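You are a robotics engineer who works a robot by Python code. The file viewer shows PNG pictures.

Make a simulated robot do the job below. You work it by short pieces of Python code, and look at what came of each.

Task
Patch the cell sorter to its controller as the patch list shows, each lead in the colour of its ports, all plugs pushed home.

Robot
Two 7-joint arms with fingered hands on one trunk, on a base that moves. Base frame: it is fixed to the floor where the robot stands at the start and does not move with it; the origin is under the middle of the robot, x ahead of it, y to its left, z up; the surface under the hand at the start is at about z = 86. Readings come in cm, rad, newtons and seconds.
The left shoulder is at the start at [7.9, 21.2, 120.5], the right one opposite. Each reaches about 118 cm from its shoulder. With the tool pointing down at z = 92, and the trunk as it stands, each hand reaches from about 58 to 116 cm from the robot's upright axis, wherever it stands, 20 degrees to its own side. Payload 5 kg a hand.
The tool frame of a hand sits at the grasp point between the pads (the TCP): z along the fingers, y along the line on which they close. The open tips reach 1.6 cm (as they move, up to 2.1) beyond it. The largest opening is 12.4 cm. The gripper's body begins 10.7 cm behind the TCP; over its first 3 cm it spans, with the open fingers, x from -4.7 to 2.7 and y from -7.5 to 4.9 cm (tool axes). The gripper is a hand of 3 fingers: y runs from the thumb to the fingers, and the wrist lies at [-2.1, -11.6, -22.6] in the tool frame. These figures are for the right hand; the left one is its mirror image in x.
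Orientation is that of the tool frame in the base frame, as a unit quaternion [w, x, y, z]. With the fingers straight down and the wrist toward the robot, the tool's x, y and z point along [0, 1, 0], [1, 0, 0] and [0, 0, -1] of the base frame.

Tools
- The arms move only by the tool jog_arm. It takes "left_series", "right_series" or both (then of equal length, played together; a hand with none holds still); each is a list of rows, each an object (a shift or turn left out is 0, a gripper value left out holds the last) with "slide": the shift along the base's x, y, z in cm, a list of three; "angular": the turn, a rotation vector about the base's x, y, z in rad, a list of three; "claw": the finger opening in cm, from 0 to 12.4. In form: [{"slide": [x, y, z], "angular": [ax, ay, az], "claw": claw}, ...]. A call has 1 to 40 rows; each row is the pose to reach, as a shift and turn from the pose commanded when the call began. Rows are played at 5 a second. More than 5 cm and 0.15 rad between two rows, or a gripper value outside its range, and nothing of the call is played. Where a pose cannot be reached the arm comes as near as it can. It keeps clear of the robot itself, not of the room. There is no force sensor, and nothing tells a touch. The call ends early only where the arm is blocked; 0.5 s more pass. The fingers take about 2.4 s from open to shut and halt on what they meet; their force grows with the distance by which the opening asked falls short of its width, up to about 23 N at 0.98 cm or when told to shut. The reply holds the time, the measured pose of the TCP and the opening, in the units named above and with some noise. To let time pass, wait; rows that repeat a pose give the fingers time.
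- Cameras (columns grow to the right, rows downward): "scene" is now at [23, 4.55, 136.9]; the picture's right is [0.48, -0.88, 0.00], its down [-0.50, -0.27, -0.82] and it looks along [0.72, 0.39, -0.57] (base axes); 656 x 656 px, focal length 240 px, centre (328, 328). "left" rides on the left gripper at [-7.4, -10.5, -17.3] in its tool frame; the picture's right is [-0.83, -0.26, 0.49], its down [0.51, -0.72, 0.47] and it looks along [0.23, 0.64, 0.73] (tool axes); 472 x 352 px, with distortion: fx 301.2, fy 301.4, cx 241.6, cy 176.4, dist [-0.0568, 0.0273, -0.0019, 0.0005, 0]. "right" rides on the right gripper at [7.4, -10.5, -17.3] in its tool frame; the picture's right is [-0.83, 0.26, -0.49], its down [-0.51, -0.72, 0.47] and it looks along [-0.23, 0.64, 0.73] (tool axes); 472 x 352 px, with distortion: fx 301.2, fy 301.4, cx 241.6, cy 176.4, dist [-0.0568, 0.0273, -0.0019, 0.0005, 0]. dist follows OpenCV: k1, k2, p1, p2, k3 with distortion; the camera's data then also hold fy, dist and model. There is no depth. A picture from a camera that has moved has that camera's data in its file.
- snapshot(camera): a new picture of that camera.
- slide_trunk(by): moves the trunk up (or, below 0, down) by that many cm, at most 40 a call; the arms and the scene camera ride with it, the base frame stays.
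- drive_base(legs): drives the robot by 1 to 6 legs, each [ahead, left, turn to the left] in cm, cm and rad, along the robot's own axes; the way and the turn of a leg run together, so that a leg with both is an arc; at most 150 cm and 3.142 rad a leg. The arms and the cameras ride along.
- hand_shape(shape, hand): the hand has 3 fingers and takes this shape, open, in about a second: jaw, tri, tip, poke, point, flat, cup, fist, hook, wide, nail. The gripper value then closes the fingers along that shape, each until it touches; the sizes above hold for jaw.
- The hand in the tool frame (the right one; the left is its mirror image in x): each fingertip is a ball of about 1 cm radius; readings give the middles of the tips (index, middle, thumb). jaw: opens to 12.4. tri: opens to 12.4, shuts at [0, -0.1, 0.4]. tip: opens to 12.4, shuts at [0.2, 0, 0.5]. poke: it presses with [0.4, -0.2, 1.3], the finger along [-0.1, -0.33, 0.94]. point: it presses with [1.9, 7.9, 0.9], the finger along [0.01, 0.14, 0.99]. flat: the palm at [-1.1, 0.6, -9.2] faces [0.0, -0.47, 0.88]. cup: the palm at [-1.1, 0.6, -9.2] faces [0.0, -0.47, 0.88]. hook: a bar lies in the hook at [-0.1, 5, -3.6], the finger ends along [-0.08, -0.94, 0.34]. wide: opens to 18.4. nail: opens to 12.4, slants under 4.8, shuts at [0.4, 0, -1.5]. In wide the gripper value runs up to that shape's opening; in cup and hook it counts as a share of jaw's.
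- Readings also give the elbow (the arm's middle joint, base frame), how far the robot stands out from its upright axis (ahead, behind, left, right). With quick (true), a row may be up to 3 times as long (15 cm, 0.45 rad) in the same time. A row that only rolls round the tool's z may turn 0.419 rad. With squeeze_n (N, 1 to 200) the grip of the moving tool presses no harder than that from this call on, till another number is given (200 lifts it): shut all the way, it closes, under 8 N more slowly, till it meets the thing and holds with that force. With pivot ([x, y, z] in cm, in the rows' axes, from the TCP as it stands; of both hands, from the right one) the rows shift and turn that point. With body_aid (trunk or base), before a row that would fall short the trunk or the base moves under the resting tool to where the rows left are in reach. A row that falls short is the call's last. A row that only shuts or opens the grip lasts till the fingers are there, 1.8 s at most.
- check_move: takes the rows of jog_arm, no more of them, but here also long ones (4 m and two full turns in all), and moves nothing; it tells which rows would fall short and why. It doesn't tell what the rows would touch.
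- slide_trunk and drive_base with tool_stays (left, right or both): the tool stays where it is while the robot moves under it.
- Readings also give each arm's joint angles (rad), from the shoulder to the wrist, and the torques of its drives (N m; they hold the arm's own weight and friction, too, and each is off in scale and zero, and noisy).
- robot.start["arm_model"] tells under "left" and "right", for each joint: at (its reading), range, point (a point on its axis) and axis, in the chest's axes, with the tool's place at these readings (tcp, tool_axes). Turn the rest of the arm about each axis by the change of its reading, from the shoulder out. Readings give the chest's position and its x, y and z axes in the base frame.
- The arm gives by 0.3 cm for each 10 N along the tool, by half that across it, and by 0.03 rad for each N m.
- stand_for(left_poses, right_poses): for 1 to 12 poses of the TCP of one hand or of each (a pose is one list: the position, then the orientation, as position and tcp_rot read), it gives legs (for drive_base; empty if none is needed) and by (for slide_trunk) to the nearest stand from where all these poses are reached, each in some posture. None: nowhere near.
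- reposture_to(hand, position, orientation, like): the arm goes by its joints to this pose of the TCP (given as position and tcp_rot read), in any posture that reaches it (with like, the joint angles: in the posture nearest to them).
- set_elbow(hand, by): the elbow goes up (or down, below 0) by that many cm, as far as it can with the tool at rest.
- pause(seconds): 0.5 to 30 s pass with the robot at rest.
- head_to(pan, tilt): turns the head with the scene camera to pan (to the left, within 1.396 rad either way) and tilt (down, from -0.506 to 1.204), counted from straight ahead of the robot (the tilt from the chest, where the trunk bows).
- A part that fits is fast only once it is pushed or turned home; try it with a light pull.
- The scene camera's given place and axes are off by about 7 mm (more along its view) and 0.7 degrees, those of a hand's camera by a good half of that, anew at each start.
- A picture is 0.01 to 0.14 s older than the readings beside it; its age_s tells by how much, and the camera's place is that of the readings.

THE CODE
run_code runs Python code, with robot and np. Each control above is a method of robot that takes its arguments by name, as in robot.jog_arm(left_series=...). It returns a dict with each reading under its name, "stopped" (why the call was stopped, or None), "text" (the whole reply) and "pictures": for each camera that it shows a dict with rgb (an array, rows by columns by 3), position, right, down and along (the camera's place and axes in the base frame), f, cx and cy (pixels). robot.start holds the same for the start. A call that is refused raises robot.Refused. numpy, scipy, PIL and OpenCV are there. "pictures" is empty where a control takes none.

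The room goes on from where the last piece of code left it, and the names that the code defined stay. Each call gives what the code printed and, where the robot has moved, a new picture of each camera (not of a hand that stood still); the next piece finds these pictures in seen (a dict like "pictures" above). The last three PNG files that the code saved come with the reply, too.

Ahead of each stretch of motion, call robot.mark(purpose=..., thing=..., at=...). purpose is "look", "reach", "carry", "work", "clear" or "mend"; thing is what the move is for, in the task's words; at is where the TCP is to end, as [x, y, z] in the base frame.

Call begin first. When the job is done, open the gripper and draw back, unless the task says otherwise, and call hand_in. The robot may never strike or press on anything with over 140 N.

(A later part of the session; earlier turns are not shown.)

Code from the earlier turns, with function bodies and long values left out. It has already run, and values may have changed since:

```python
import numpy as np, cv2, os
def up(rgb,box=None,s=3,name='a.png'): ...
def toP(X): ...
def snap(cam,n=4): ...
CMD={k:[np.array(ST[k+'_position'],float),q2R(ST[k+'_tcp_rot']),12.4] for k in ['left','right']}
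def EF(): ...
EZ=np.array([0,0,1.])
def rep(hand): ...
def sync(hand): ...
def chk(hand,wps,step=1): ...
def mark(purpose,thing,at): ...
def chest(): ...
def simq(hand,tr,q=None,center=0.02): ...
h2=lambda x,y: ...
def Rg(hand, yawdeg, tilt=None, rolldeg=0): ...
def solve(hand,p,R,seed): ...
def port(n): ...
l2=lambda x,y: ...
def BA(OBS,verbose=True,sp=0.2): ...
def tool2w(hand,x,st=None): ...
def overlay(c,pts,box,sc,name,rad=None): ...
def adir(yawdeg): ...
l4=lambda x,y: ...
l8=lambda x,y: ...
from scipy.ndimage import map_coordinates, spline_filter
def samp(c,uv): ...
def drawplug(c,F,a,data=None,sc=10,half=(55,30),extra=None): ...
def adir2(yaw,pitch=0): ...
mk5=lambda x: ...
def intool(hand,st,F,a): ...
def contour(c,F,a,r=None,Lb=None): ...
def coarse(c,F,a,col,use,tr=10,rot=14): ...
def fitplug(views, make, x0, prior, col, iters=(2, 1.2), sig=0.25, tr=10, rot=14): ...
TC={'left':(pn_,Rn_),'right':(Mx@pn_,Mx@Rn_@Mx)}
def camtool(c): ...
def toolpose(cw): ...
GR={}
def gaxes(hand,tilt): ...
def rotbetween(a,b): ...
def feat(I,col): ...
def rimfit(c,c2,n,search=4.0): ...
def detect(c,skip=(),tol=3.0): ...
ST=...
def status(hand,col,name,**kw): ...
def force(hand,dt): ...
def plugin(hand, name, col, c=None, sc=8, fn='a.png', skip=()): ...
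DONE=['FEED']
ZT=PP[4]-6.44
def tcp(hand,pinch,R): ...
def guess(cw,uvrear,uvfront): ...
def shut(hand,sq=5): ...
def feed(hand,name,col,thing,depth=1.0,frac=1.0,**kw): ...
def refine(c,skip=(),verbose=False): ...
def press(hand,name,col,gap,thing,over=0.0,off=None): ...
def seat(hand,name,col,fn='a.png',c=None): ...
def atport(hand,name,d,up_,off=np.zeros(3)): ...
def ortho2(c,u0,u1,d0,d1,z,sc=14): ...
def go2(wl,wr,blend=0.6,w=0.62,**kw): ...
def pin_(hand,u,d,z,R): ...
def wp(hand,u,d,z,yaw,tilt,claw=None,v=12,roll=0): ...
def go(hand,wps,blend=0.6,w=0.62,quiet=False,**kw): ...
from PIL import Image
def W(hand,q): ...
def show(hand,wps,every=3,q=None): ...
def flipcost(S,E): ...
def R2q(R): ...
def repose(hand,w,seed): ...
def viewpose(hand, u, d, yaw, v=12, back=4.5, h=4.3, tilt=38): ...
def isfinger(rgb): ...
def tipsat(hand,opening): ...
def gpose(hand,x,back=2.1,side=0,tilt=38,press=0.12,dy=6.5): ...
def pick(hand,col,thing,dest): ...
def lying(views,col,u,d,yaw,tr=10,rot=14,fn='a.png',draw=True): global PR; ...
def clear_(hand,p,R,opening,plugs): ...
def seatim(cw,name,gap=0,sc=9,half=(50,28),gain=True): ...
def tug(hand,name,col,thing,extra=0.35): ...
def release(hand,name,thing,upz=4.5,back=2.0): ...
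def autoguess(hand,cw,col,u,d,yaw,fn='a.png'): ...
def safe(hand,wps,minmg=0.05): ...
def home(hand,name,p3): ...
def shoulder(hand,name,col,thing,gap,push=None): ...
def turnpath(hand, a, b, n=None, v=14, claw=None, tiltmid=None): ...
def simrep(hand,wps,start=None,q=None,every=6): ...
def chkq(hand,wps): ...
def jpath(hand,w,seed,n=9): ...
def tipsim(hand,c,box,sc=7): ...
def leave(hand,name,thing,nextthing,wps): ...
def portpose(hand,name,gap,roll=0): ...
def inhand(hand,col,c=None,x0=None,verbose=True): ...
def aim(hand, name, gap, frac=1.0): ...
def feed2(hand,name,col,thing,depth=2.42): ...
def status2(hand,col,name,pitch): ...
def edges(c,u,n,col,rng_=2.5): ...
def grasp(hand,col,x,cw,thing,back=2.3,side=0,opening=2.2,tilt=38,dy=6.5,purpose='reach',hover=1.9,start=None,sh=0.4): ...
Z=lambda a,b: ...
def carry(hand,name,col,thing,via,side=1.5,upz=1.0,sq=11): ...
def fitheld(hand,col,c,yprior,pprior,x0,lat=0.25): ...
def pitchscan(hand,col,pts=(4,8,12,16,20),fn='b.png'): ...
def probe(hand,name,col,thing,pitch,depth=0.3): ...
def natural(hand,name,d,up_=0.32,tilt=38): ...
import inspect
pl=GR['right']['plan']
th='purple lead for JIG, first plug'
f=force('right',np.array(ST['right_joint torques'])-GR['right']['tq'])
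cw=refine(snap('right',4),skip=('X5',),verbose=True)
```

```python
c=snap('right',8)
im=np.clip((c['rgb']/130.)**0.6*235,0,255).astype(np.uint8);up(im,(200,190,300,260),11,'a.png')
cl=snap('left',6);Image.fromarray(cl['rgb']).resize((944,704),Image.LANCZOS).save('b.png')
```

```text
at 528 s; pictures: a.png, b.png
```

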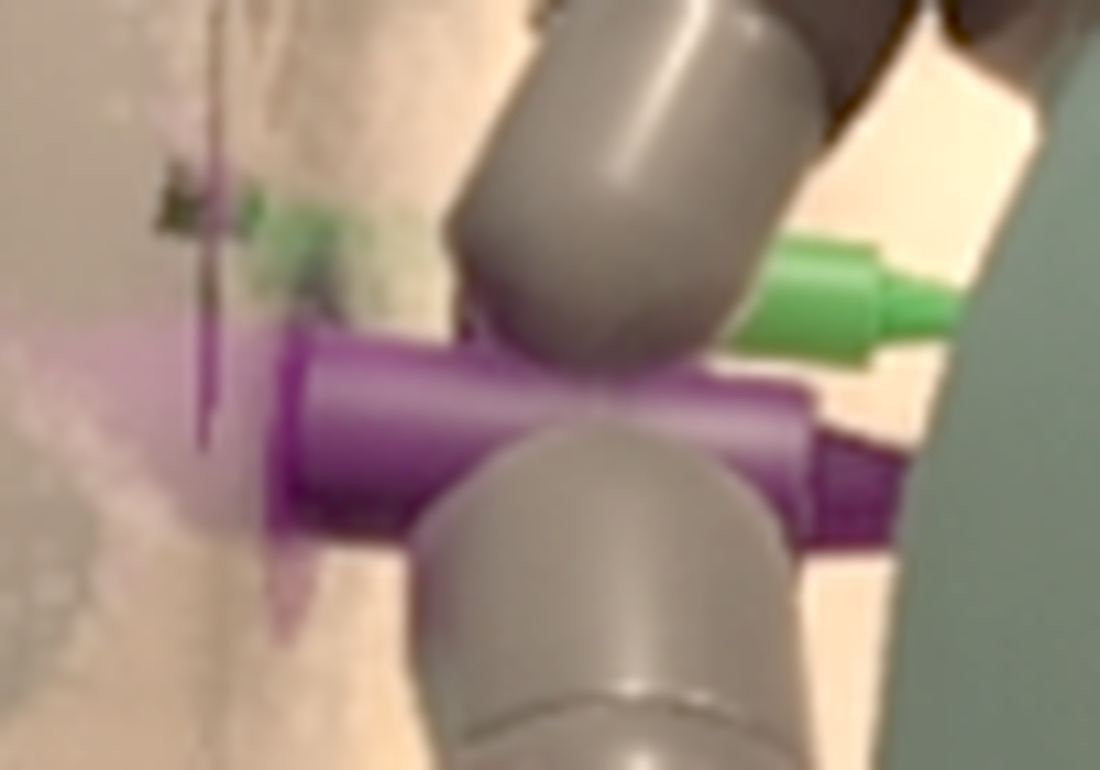

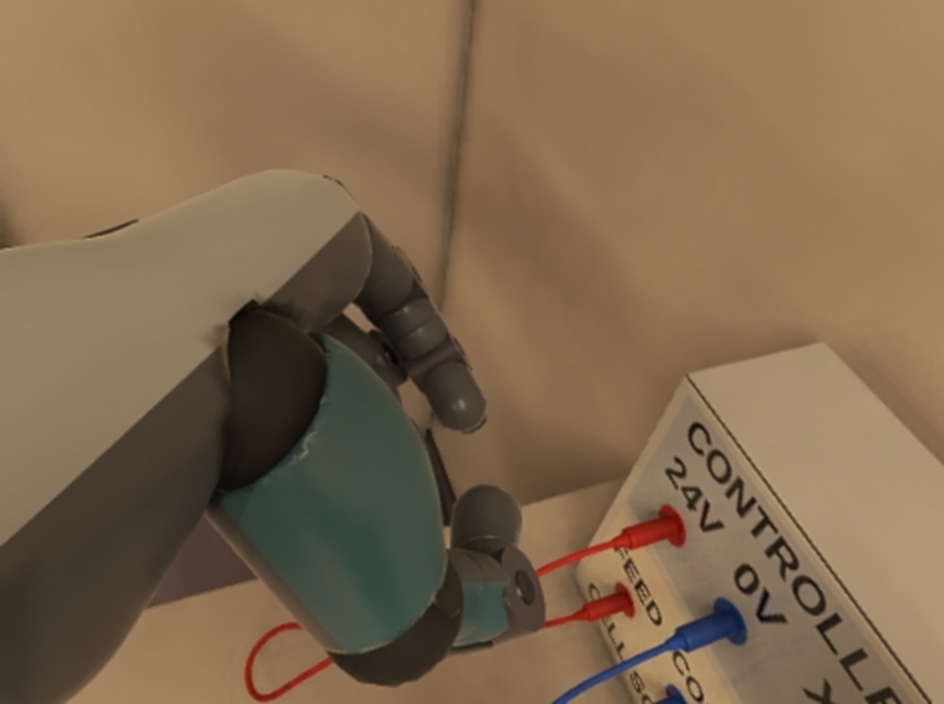

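```python
im_=tug('right','X5','p',th,0.4)
c=snap('right',8)
im=np.clip((c['rgb']/130.)**0.6*235,0,255).astype(np.uint8);up(im,(200,190,300,260),8,'a.png')
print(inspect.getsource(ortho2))
cs=refine(snap('scene',6),skip=('X5',),verbose=True)
o=ortho2(cs,-45,45,-2,50,ZT+0.3,14)
print(type(o))
```

```text
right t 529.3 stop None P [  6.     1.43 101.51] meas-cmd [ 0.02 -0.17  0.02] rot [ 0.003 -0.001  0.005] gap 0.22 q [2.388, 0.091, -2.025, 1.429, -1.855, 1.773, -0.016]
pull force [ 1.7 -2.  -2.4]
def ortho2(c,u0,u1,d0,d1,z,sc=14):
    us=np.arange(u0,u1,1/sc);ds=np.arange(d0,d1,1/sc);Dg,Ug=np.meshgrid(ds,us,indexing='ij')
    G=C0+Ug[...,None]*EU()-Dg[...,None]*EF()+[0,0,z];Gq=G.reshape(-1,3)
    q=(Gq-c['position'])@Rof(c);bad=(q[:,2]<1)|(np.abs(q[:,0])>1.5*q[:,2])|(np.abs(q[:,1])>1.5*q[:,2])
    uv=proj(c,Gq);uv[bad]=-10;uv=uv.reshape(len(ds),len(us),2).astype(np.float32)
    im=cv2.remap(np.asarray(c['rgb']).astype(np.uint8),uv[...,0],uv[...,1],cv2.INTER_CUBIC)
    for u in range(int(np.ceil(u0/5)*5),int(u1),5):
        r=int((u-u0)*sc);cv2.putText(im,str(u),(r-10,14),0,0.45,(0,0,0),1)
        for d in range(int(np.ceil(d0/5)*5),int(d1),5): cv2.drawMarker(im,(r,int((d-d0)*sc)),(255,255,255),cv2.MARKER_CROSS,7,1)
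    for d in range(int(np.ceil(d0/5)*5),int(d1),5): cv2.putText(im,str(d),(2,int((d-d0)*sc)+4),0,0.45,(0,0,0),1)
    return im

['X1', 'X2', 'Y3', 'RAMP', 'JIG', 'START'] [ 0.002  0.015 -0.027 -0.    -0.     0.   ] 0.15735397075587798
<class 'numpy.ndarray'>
at 529 s; pictures: scene, a.png
```

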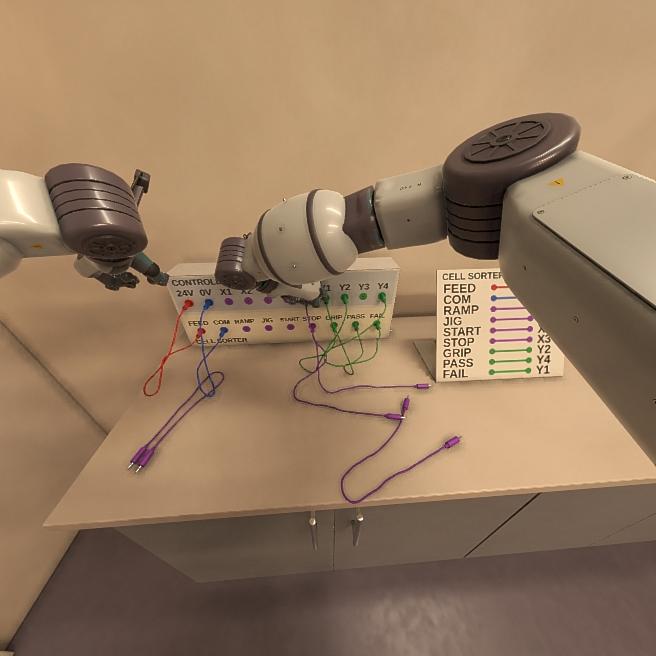

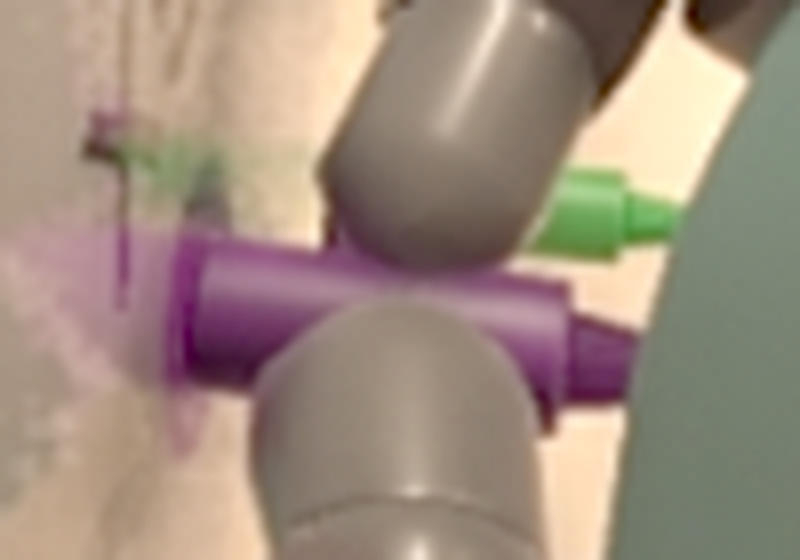

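```python
DONE.append('X5')
Image.fromarray(o).save('a.png')
up(cs['rgb'],(270,290,480,510),5,'b.png')
```

```text
at 529 s; pictures: a.png, b.png
```

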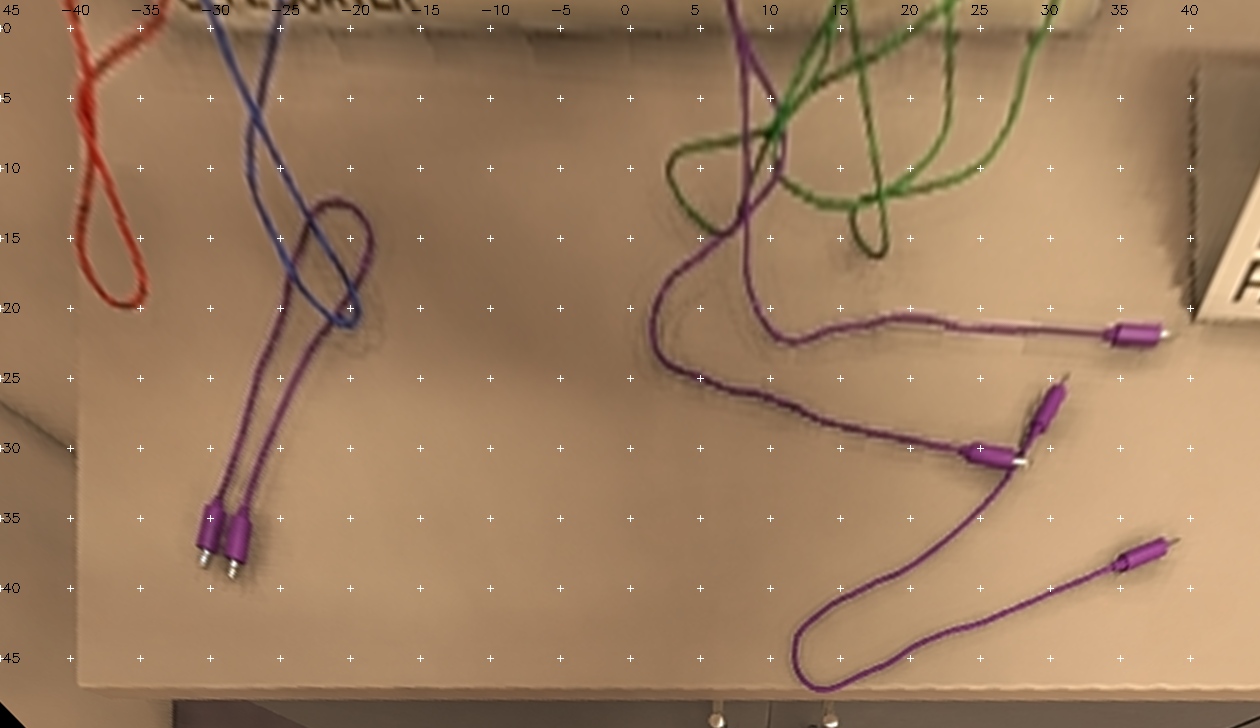

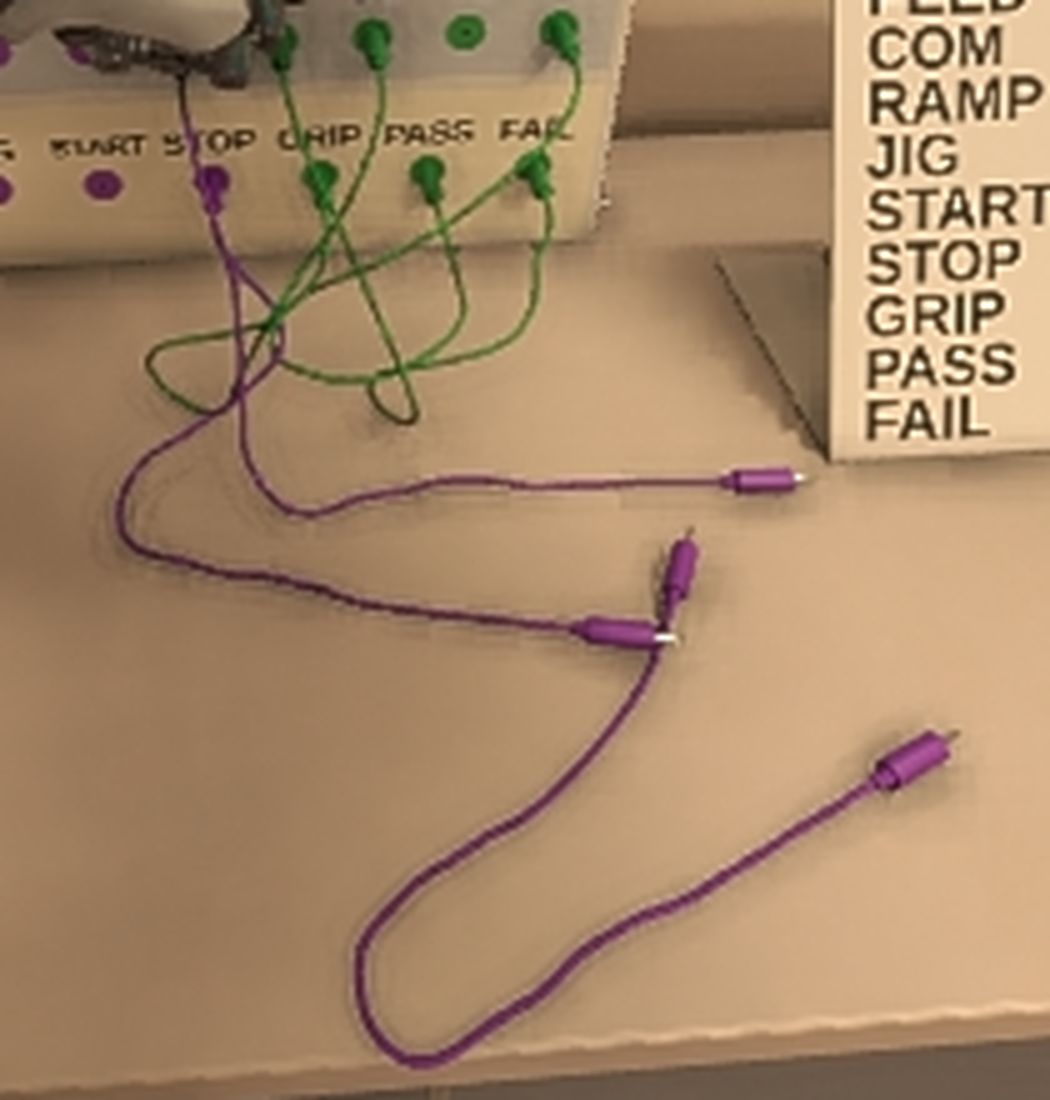

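```python
print('right -> wait');
Wr=[wp('right',14,16,109,0,38,2.4,12),wp('right',48,40,106,-15,38,2.4,16)]
o_=show('right',[(CMD['right'][0]+EZ*4.5-EF()*2,None,2.4,9)]+Wr,4)
qw=o_[-1][0]
sv=[CMD['right'][0].copy(),CMD['right'][1].copy(),CMD['right'][2]]
for nm,(u,d,y) in dict(A=(30,27.3,-25),B=(36.5,37.6,-65)).items():
    print(nm);CMD['right']=[Wr[-1][0],Wr[-1][1],2.4];show('right',[viewpose('right',u,d,y)],3,q=qw)
CMD['right']=sv
print('left');V=viewpose('left',36.3,21.9,-90)
o_=show('left',[wp('left',-8,26,108,-35,38,2.4,16),wp('left',22,24,99,-78,38,2.4,16),V],4)
```

```text
right -> wait
0 [  6.   2. 102.] [ 2.4   0.09 -2.03  1.43 -1.84  1.77 -0.01] e 0.0 mg 0.24 elb [ 30.  34. 133.] wr [ -7.  15. 119.]
4 [  7.   5. 106.] [ 2.5   0.13 -2.03  1.57 -1.78  1.79  0.03] e 0.0 mg 0.22 elb [ 32.  35. 138.] wr [ -6.  19. 123.]
8 [ 12.  13. 107.] [ 2.58  0.29 -2.04  1.9  -1.81  1.79  0.15] e 0.0 mg 0.21 elb [ 40.  38. 141.] wr [  0.  28. 124.]
12 [ 21.  20. 107.] [ 2.62  0.49 -2.06  2.18 -1.84  1.85  0.26] e 0.0 mg 0.16 elb [ 49.  41. 141.] wr [  9.  35. 123.]
16 [ 31.  27. 106.] [ 2.64  0.73 -2.1   2.41 -1.89  1.94  0.32] e 0.0 mg 0.07 elb [ 59.  47. 138.] wr [ 18.  41. 122.]
20 [ 42.  35. 105.] [ 2.68  1.05 -2.17  2.51 -2.    2.01  0.25] e 5.12 mg 0.0 elb [ 69.  57. 133.] wr [ 28.  44. 122.]
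24 [ 48.  39. 105.] [ 2.62  1.34 -2.11  2.51 -2.17  2.01  0.07] e 10.5 mg 0.0 elb [ 75.  67. 126.] wr [ 36.  45. 121.]
24 [ 48.  39. 105.] [ 2.62  1.34 -2.11  2.51 -2.17  2.01  0.07] e 10.5 mg 0.0 elb [ 75.  67. 126.] wr [ 36.  45. 121.]
A
0 [ 48.  39. 104.] [ 2.61  1.32 -2.11  2.51 -2.16  2.01  0.09] e 10.32 mg 0.0 elb [ 74.  66. 126.] wr [ 36.  45. 121.]
3 [ 44.  38. 101.] [ 2.66  1.07 -2.28  2.51 -2.03  2.01  0.4 ] e 6.86 mg 0.0 elb [ 70.  57. 132.] wr [ 30.  44. 118.]
6 [39. 35. 97.] [ 2.52  0.83 -2.24  2.51 -1.9   2.    0.65] e 0.0 mg 0.0 elb [ 63.  48. 133.] wr [ 23.  45. 114.]
9 [34. 33. 94.] [ 2.47  0.62 -2.27  2.38 -1.79  1.91  0.82] e 0.0 mg 0.09 elb [ 55.  41. 133.] wr [ 17.  42. 110.]
12 [30. 31. 90.] [ 2.41  0.45 -2.28  2.24 -1.7   1.85  0.91] e 0.0 mg 0.16 elb [ 48.  37. 132.] wr [ 12.  39. 106.]
14 [28. 31. 89.] [ 2.4   0.42 -2.28  2.21 -1.67  1.83  0.92] e 0.0 mg 0.18 elb [ 46.  36. 132.] wr [ 10.  38. 105.]
B
0 [ 48.  39. 104.] [ 2.63  1.31 -2.13  2.51 -2.15  2.01  0.11] e 10.28 mg 0.0 elb [ 74.  66. 127.] wr [ 36.  45. 121.]
3 [ 45.  39. 101.] [ 2.7   0.97 -2.34  2.51 -1.84  2.01  0.64] e 4.58 mg 0.0 elb [ 67.  55. 135.] wr [ 28.  44. 117.]
6 [40. 39. 96.] [ 2.51  0.74 -2.26  2.41 -1.55  1.97  1.03] e 0.0 mg 0.04 elb [ 59.  45. 133.] wr [ 21.  42. 112.]
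9 [35. 39. 91.] [ 2.39  0.6  -2.23  2.22 -1.34  1.87  1.28] e 0.0 mg 0.14 elb [ 54.  40. 130.] wr [ 16.  36. 108.]
12 [33. 39. 89.] [ 2.33  0.57 -2.2   2.14 -1.26  1.84  1.37] e 0.0 mg 0.17 elb [ 52.  39. 128.] wr [ 15.  33. 105.]
12 [33. 39. 89.] [ 2.33  0.57 -2.2   2.14 -1.26  1.84  1.37] e 0.0 mg 0.17 elb [ 52.  39. 128.] wr [ 15.  33. 105.]
left
0 [-28.  14. 114.] [ 2.55  1.08 -1.87  2.15 -2.2   1.76 -0.48] e 0.0 mg 0.25 elb [-54.  55. 131.] wr [-18.  30. 131.]
4 [-19.  18. 111.] [ 2.36  1.08 -1.69  2.33 -2.27  1.77 -0.49] e 0.0 mg 0.18 elb [-54.  54. 127.] wr [-13.  37. 128.]
8 [ -9.  24. 107.] [ 2.29  1.   -1.69  2.49 -2.33  1.72 -0.46] e 0.0 mg 0.02 elb [-52.  50. 126.] wr [ -8.  44. 124.]
12 [  2.  25. 104.] [ 2.22  0.83 -1.71  2.47 -2.44  1.59 -0.51] e 0.0 mg 0.04 elb [-46.  44. 124.] wr [ -2.  44. 120.]
16 [ 14.  24. 100.] [ 2.12  0.65 -1.71  2.34 -2.53  1.41 -0.66] e 0.0 mg 0.17 elb [-39.  39. 121.] wr [  5.  41. 116.]
20 [25. 23. 96.] [ 2.01  0.49 -1.68  2.17 -2.59  1.24 -0.82] e 0.0 mg 0.27 elb [-32.  35. 116.] wr [ 12.  38. 112.]
24 [31. 22. 90.] [ 1.92  0.36 -1.7   2.01 -2.67  1.16 -0.86] e 0.0 mg 0.19 elb [-27.  34. 112.] wr [ 17.  35. 106.]
26 [32. 22. 89.] [ 1.9   0.34 -1.71  1.98 -2.68  1.15 -0.87] e 0.0 mg 0.18 elb [-26.  34. 111.] wr [ 18.  35. 105.]
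at 529 s; pictures: none, as the robot has not moved
```

```python
W0=[(CMD['right'][0]+EZ*4.5-EF()*2,None,2.4,9)]
for P_ in [(58,25,112,-15),(55,24,114,-25),(60,27,110,-30)]:
    Wr=[wp('right',14,14,109,-3,38,2.4,12),wp('right',P_[0],P_[1],P_[2],P_[3],38,2.4,18)]
    print(P_);o_=show('right',W0+Wr,9);print('  cam',toP(Wr[-1][0]+Wr[-1][1]@TC['right'][0]).round(0))
V=viewpose('left',36.3,21.9,-90);print('left cam',toP(V[0]+V[1]@TC['left'][0]).round(0))
```

```text
(58, 25, 112, -15)
0 [  6.   2. 102.] [ 2.4   0.09 -2.03  1.43 -1.84  1.77 -0.01] e 0.0 mg 0.24 elb [ 30.  34. 133.] wr [ -7.  15. 119.]
9 [ 16.  13. 108.] [ 2.59  0.35 -2.05  1.94 -1.82  1.81  0.17] e 0.0 mg 0.2 elb [ 43.  39. 141.] wr [  3.  28. 124.]
18 [ 46.  21. 110.] [ 2.54  1.08 -1.95  2.26 -2.14  1.97 -0.14] e 0.0 mg 0.03 elb [ 70.  57. 130.] wr [ 32.  34. 126.]
23 [ 58.  24. 111.] [ 2.33  1.36 -1.67  2.25 -2.3   1.98 -0.41] e 0.0 mg 0.03 elb [ 75.  67. 123.] wr [ 43.  36. 127.]
  cam [ 47.  26. 129.]
(55, 24, 114, -25)
0 [  6.   2. 102.] [ 2.4   0.09 -2.03  1.43 -1.84  1.77 -0.01] e 0.0 mg 0.24 elb [ 30.  34. 133.] wr [ -7.  15. 119.]
9 [ 15.  13. 108.] [ 2.59  0.33 -2.05  1.92 -1.81  1.81  0.17] e 0.0 mg 0.2 elb [ 42.  38. 141.] wr [  2.  27. 124.]
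18 [ 44.  21. 111.] [ 2.63  0.94 -2.03  2.19 -1.98  2.01  0.03] e 0.02 mg 0.0 elb [ 66.  53. 135.] wr [ 28.  32. 128.]
23 [ 55.  23. 113.] [ 2.67  1.18 -2.03  2.18 -2.09  2.01 -0.13] e 2.24 mg 0.0 elb [ 72.  61. 131.] wr [ 38.  33. 129.]
  cam [ 44.  23. 131.]
(60, 27, 110, -30)
0 [  6.   2. 102.] [ 2.4   0.09 -2.03  1.43 -1.84  1.77 -0.01] e 0.0 mg 0.24 elb [ 30.  34. 133.] wr [ -7.  15. 119.]
9 [ 15.  13. 107.] [ 2.59  0.34 -2.05  1.93 -1.81  1.81  0.18] e 0.0 mg 0.2 elb [ 42.  38. 141.] wr [  3.  28. 124.]
18 [ 45.  22. 108.] [ 2.61  0.97 -2.07  2.22 -2.    2.01  0.1 ] e 0.1 mg 0.0 elb [ 67.  54. 133.] wr [ 29.  32. 125.]
24 [ 60.  26. 109.] [ 2.57  1.3  -1.99  2.21 -2.18  2.01 -0.13] e 3.54 mg 0.0 elb [ 74.  65. 126.] wr [ 43.  34. 125.]
  cam [ 49.  25. 127.]
left cam [ 29.  33. 107.]
at 529 s; pictures: none, as the robot has not moved
```

```python
W0=release('right','X5',th)
Wr=[wp('right',14,14,108,0,38,2.4,12),wp('right',56,26,108,0,38,2.4,18)]
mark('clear',th+' in X5',Wr[-1][0])
if safe('right',W0+Wr): go('right',W0+Wr,blend=0.4)
cs=refine(snap('scene',6),verbose=True);up(cs['rgb'],(270,280,480,470),5,'b.png')
```

```text
27 rows; every row is in reach
right fingertips at the last pose, as now bent (base frame): [[83.5, -7.3, 108.0], [78.3, -7.5, 111.3], [82.5, -4.9, 108.0]]
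sim: err 0.0 margin 0.13 |q2| range 0.08 1.47 elbow z min 121 q end [ 2.12  1.47 -1.54  2.36 -2.41  1.75 -0.57]
right t 535.9 stop None P [ 56.05  25.51 106.58] meas-cmd [0.01 0.2  0.05] rot [0.001 0.    0.001] gap 2.39 q [2.597, 1.463, -2.033, 2.358, -2.384, 1.709, -0.531]
['X1', 'X2', 'X3', 'X4', 'Y3', 'RAMP', 'JIG', 'START'] [-0.003  0.011 -0.016 -0.    -0.    -0.   ] 0.06886486573580441
at 536 s; pictures: scene, right, b.png
```

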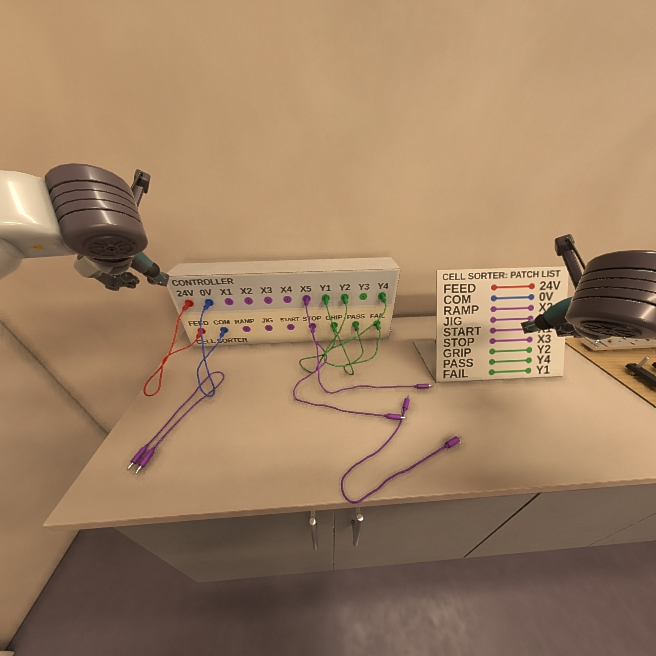

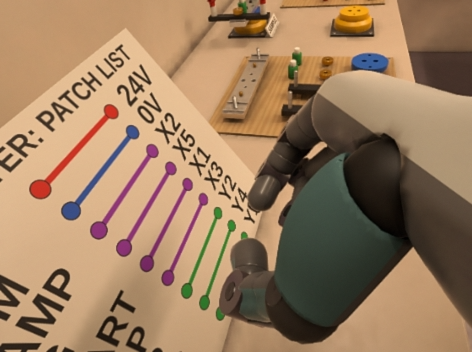

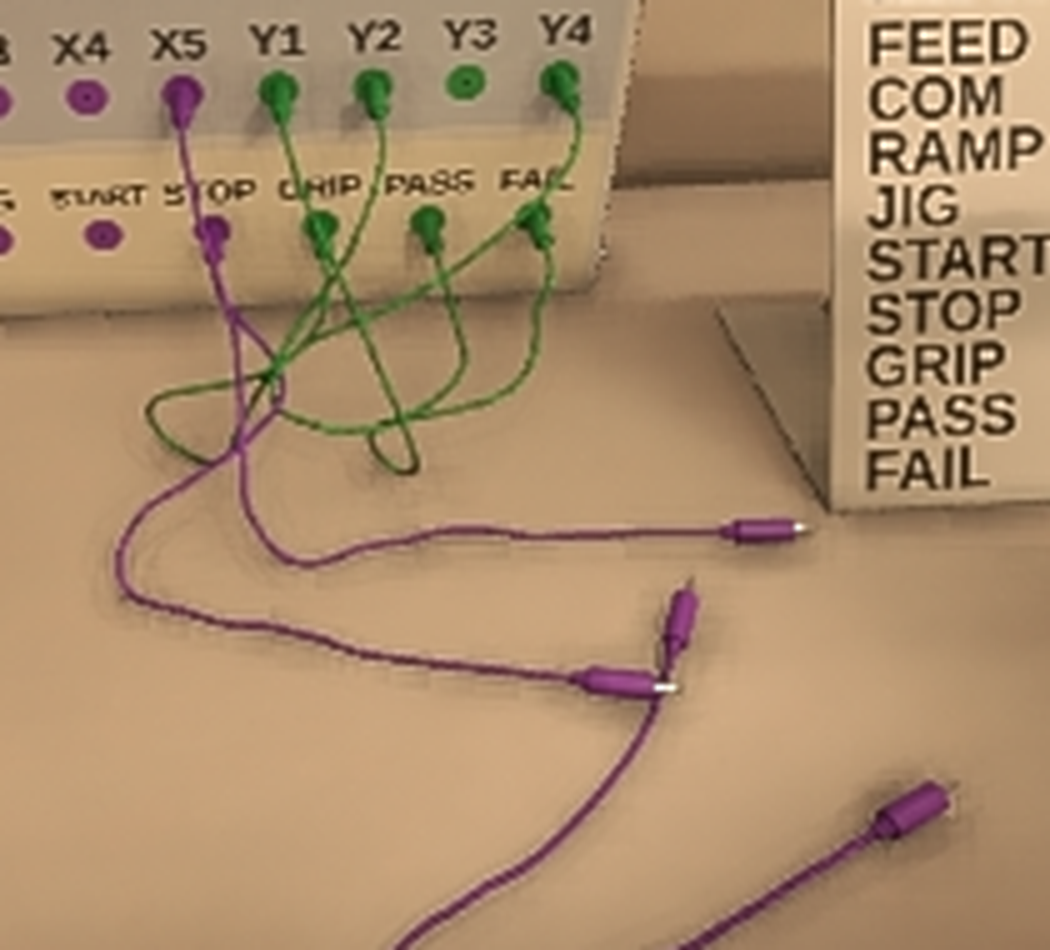

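```python
th='purple lead for JIG, second plug'
V=viewpose('left',36.3,21.9,-90)
Wl=[wp('left',-8,20,109,-35,38,2.4,16),wp('left',20,23,100,-75,38,2.4,16),V]
mark('reach',th,V[0])
if safe('left',Wl):
    go('left',Wl)
    cw=refine(snap('left',6),verbose=True);x=autoguess('left',cw,'p',36.3,21.9,-90,fn='b.png')
    Image.fromarray(cw['rgb']).resize((1180,880),Image.LANCZOS).save('a.png')
```

```text
26 rows; every row is in reach
left fingertips at the last pose, as now bent (base frame): [[81.8, 18.6, 90.4], [77.9, 21.3, 92.8], [77.6, 17.2, 90.5]]
sim: err 0.0 margin 0.13 |q2| range 0.34 1.08 elbow z min 111 q end [ 1.9   0.34 -1.71  1.98 -2.68  1.15 -0.87]
left t 541.4 stop None P [32.51 21.79 88.87] meas-cmd [ 0.03  0.01 -0.18] rot [0.002 0.001 0.005] gap 2.44 q [2.182, 0.253, -2.009, 1.976, -2.653, 1.005, -0.557]
front face u,d,yaw [ 37.39  22.22 -91.77] sd [0.01 0.01 0.25] rms 0.24 n [60] edge excess px [0.07 0.11]
at 541 s; pictures: scene, left, b.png, a.png
```

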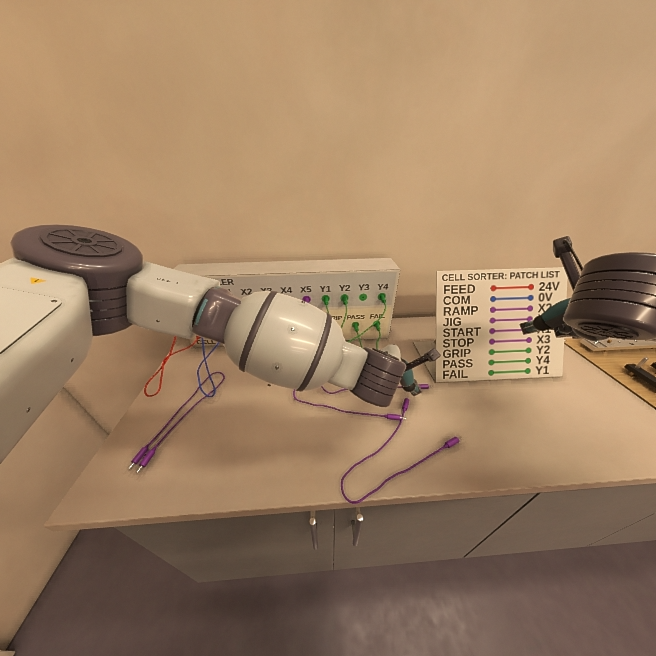

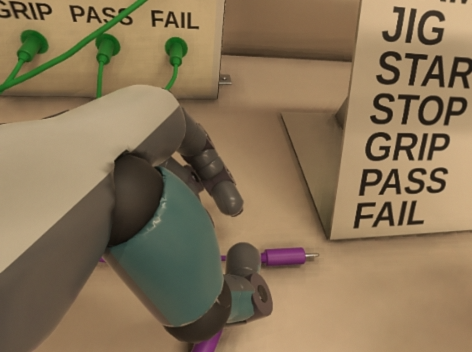

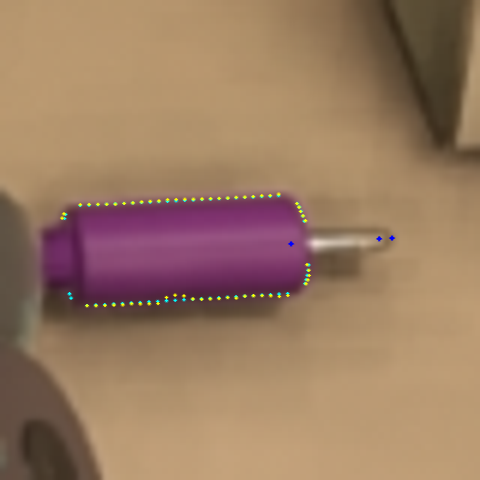

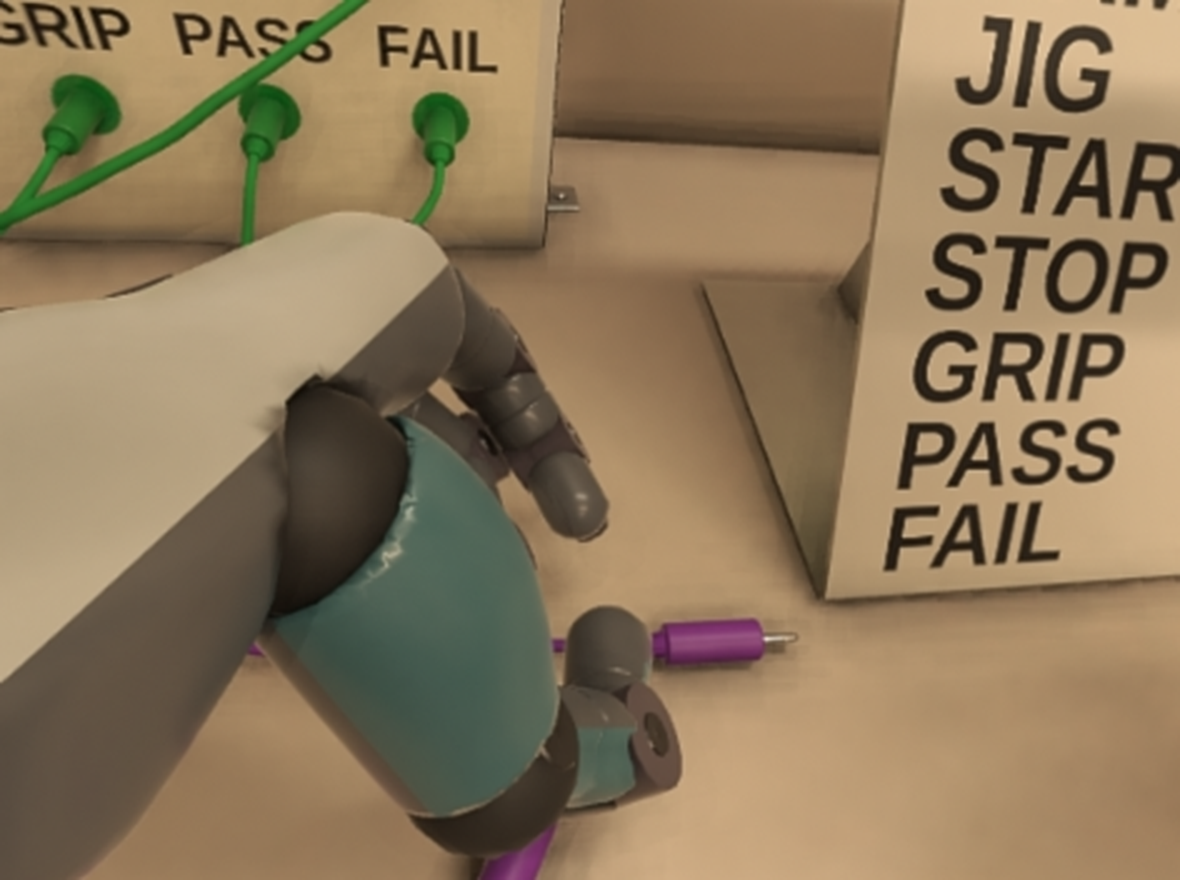

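```python
ok=grasp('left','p',x,cw,th,back=2.3,opening=2.2)
if ok: pick('left','p',th,'JIG')
print(GR['left'].get('x'))
```

```text
left t 543.5 stop None P [35.96 21.95 85.54] meas-cmd [ 0.12 -0.06  0.05] rot [0.003 0.004 0.001] gap 2.41 q [2.142, 0.183, -2.023, 1.902, -2.688, 0.979, -0.552]
off [ 0.06 -0.04  0.01] dz 0.05 [[-0.49, 2.07, -1.45], [1.21, -0.38, -5.71], [-0.34, -2.14, -1.75]]
shut: t 544.3 gap 1.23 [[-0.65, 1.4, -1.39], [1.21, -0.38, -5.71], [-0.4, -1.78, -1.74]]
left t 545.5 stop None P [35.75 21.9  87.76] meas-cmd [-0.08 -0.11  0.07] rot [0.003 0.004 0.001] gap 0.65 q [2.171, 0.19, -2.004, 1.92, -2.649, 0.986, -0.569]
in hand: ahead,y,up,yaw,pitch [ 2.17  0.16 -0.31 -6.92 -5.16] sd [0.02 0.02 0.03 0.41 0.99] rms 0.16 n 25 tips [[-0.59, 1.04, -1.49], [-0.3, -1.69, -1.73]]
[ 2.172  0.157 -0.313 -6.925 -5.158]
at 546 s; pictures: scene, left, a.png
```

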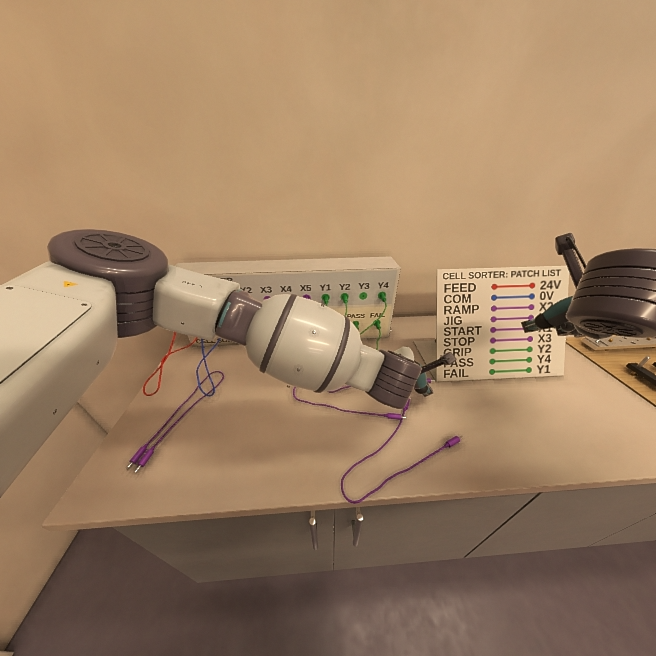

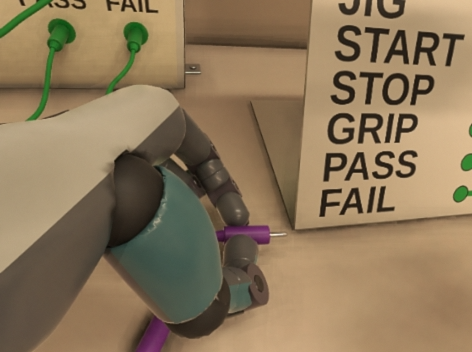

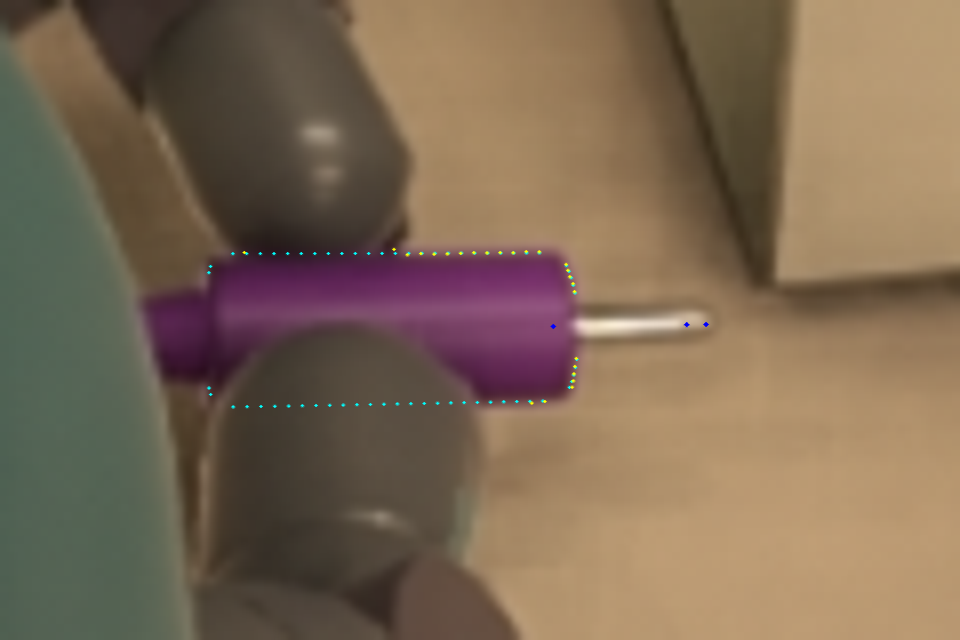

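```python
via=[wp('left',31,22.5,95,-85,38,0,10),wp('left',16,22,102,-55,38,0,14),wp('left',0,19,100,-18,38,0,14)]
g=carry('left','JIG','p',th,via,side=1.0,upz=1.5)
cs=refine(snap('scene',6));up(cs['rgb'],(220,280,480,510),4,'b.png')
```

```text
28 rows; every row is in reach
left fingertips at the last pose, as now bent (base frame): [[84.3, 61.3, 93.0], [80.8, 58.1, 95.8], [85.1, 58.6, 92.9]]
sim: err 0.0 margin 0.21 |q2| range 0.23 0.53 elbow z min 116 q end [ 2.3   0.43 -2.11  1.73 -2.11  1.72  0.13]
left t 551.4 stop None P [-7.25  4.2  91.42] meas-cmd [-0.01  0.04 -0.  ] rot [-0.006 -0.003 -0.001] gap 0.37 q [2.229, 0.452, -2.03, 1.723, -2.166, 1.763, 0.099]
in hand: ahead,y,up,yaw,pitch [ 2.15  0.07 -0.32 -6.81 -1.32] sd [0.02 0.02 0.03 0.39 1.07] rms 0.25 n 23 tips [[-0.57, 0.98, -1.41], [-0.29, -1.49, -1.57]]
['X1', 'X2', 'X3', 'X4', 'RAMP', 'JIG', 'START'] [-0.147  0.028  0.025  0.001 -0.    -0.001] 0.2604958690447461
tip-port u,d,z [ 0.1   1.14 -0.16] axis yaw,pitch [ 0.1 -1.3] tool(cam)-cmd [ 0.11 -0.02  0.03]
at 551 s; pictures: scene, left, a.png, b.png
```

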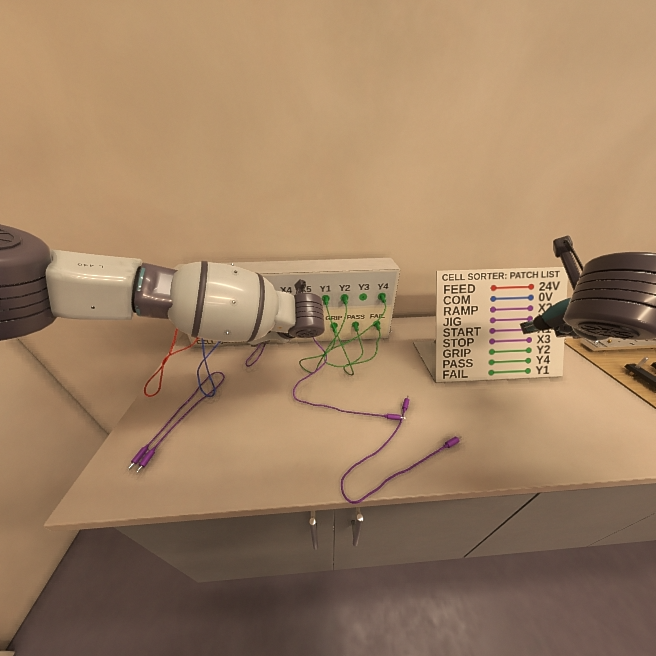

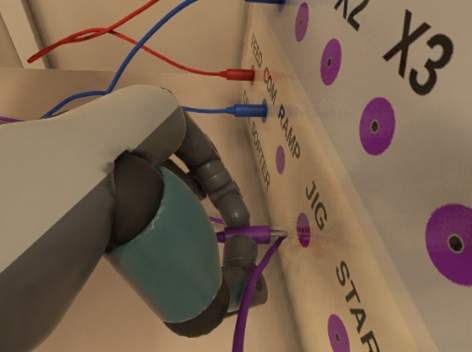

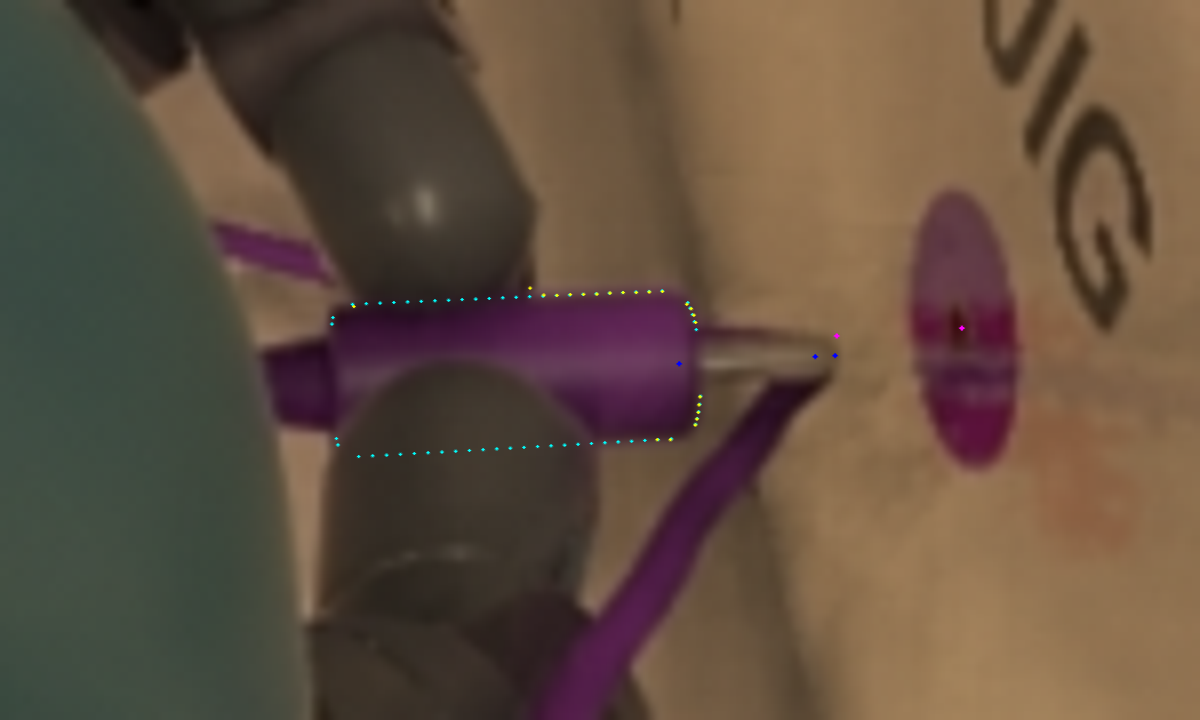

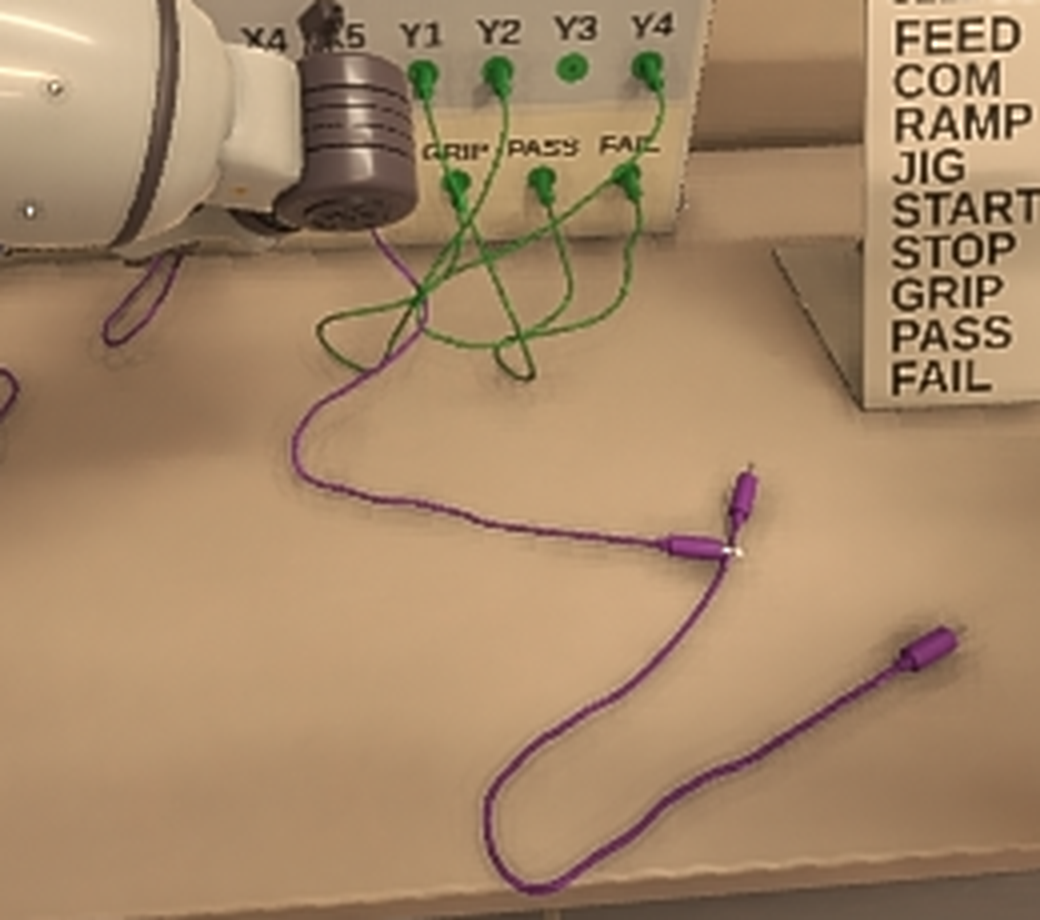

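```python
c=snap('left',14);cw=refine(c,verbose=True)
im=np.clip((c['rgb']/130.)**0.6*235,0,255).astype(np.uint8);up(im,(200,195,330,352),7,'a.png')
def width(c,uv,ang,L=8,along=2):
    t=np.array([np.cos(ang),np.sin(ang)]);n=np.array([-t[1],t[0]]);s=np.arange(-L,L+.01,0.1)
    pr=[]
    for a in np.linspace(-along,along,5):
        P=np.array(uv)+a*t+s[:,None]*n
        pr.append(np.stack([map_coordinates(c['rgb'][...,k].astype(float),[P[:,1],P[:,0]],order=3) for k in range(3)],1))
    pr=np.mean(pr,0);g=pr[:,1];lo=g.min();i=g.argmin();bl=g[:10].mean();br=g[-10:].mean()
    core=np.percentile(g[max(0,i-12):i+12],50)
    l=i
    while l>0 and g[l]<(core+bl)/2:l-=1
    r=i
    while r<len(g)-1 and g[r]<(core+br)/2:r+=1
    return round(s[r]-s[l],2),(np.array(uv)+n*(s[r]+s[l])/2).round(1),np.round([bl,core,br])
for uv,a in [((279,241),-50),((275,246),-55),((271,252),-56),((267,258),-56),((240,320),-80),((238,340),-85)]:
    print(uv,width(c,uv,np.radians(a),7 if uv[1]<300 else 11))
print('blue',[width(c,uv,np.radians(a),6) for uv,a in [((218,113),0),((205,113),10)]],np.linalg.norm(cw['position']-(port('COM')-EF()*5)))
print('cam',toP(cw['position']),'dist tip',np.linalg.norm(cw['position']-GR['left']['tip']))
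```

```text
['X1', 'X2', 'X3', 'X4', 'RAMP', 'JIG', 'START'] [-0.146  0.028  0.026  0.001 -0.    -0.001] 0.26721243577816267
(279, 241) (np.float64(5.2), array([278.7, 240.7]), array([64., 15., 98.]))
(275, 246) (np.float64(6.2), array([275., 246.]), array([58., 22., 91.]))
(271, 252) (np.float64(6.2), array([270.1, 251.4]), array([77., 22., 66.]))
(267, 258) (np.float64(6.6), array([266.3, 257.6]), array([82., 24., 76.]))
(240, 320) (np.float64(9.6), array([241. , 320.2]), array([120.,  19., 131.]))
(238, 340) (np.float64(10.7), array([238., 340.]), array([138.,  22., 132.]))
blue [(np.float64(4.0), array([218. , 110.8]), array([113.,  52., 111.])), (np.float64(3.9), array([205.4, 110.8]), array([123.,  52., 124.]))] 30.011857106915997
cam [  3.489   8.07  109.728] dist tip 21.281248076923934
at 551 s; pictures: a.png
```

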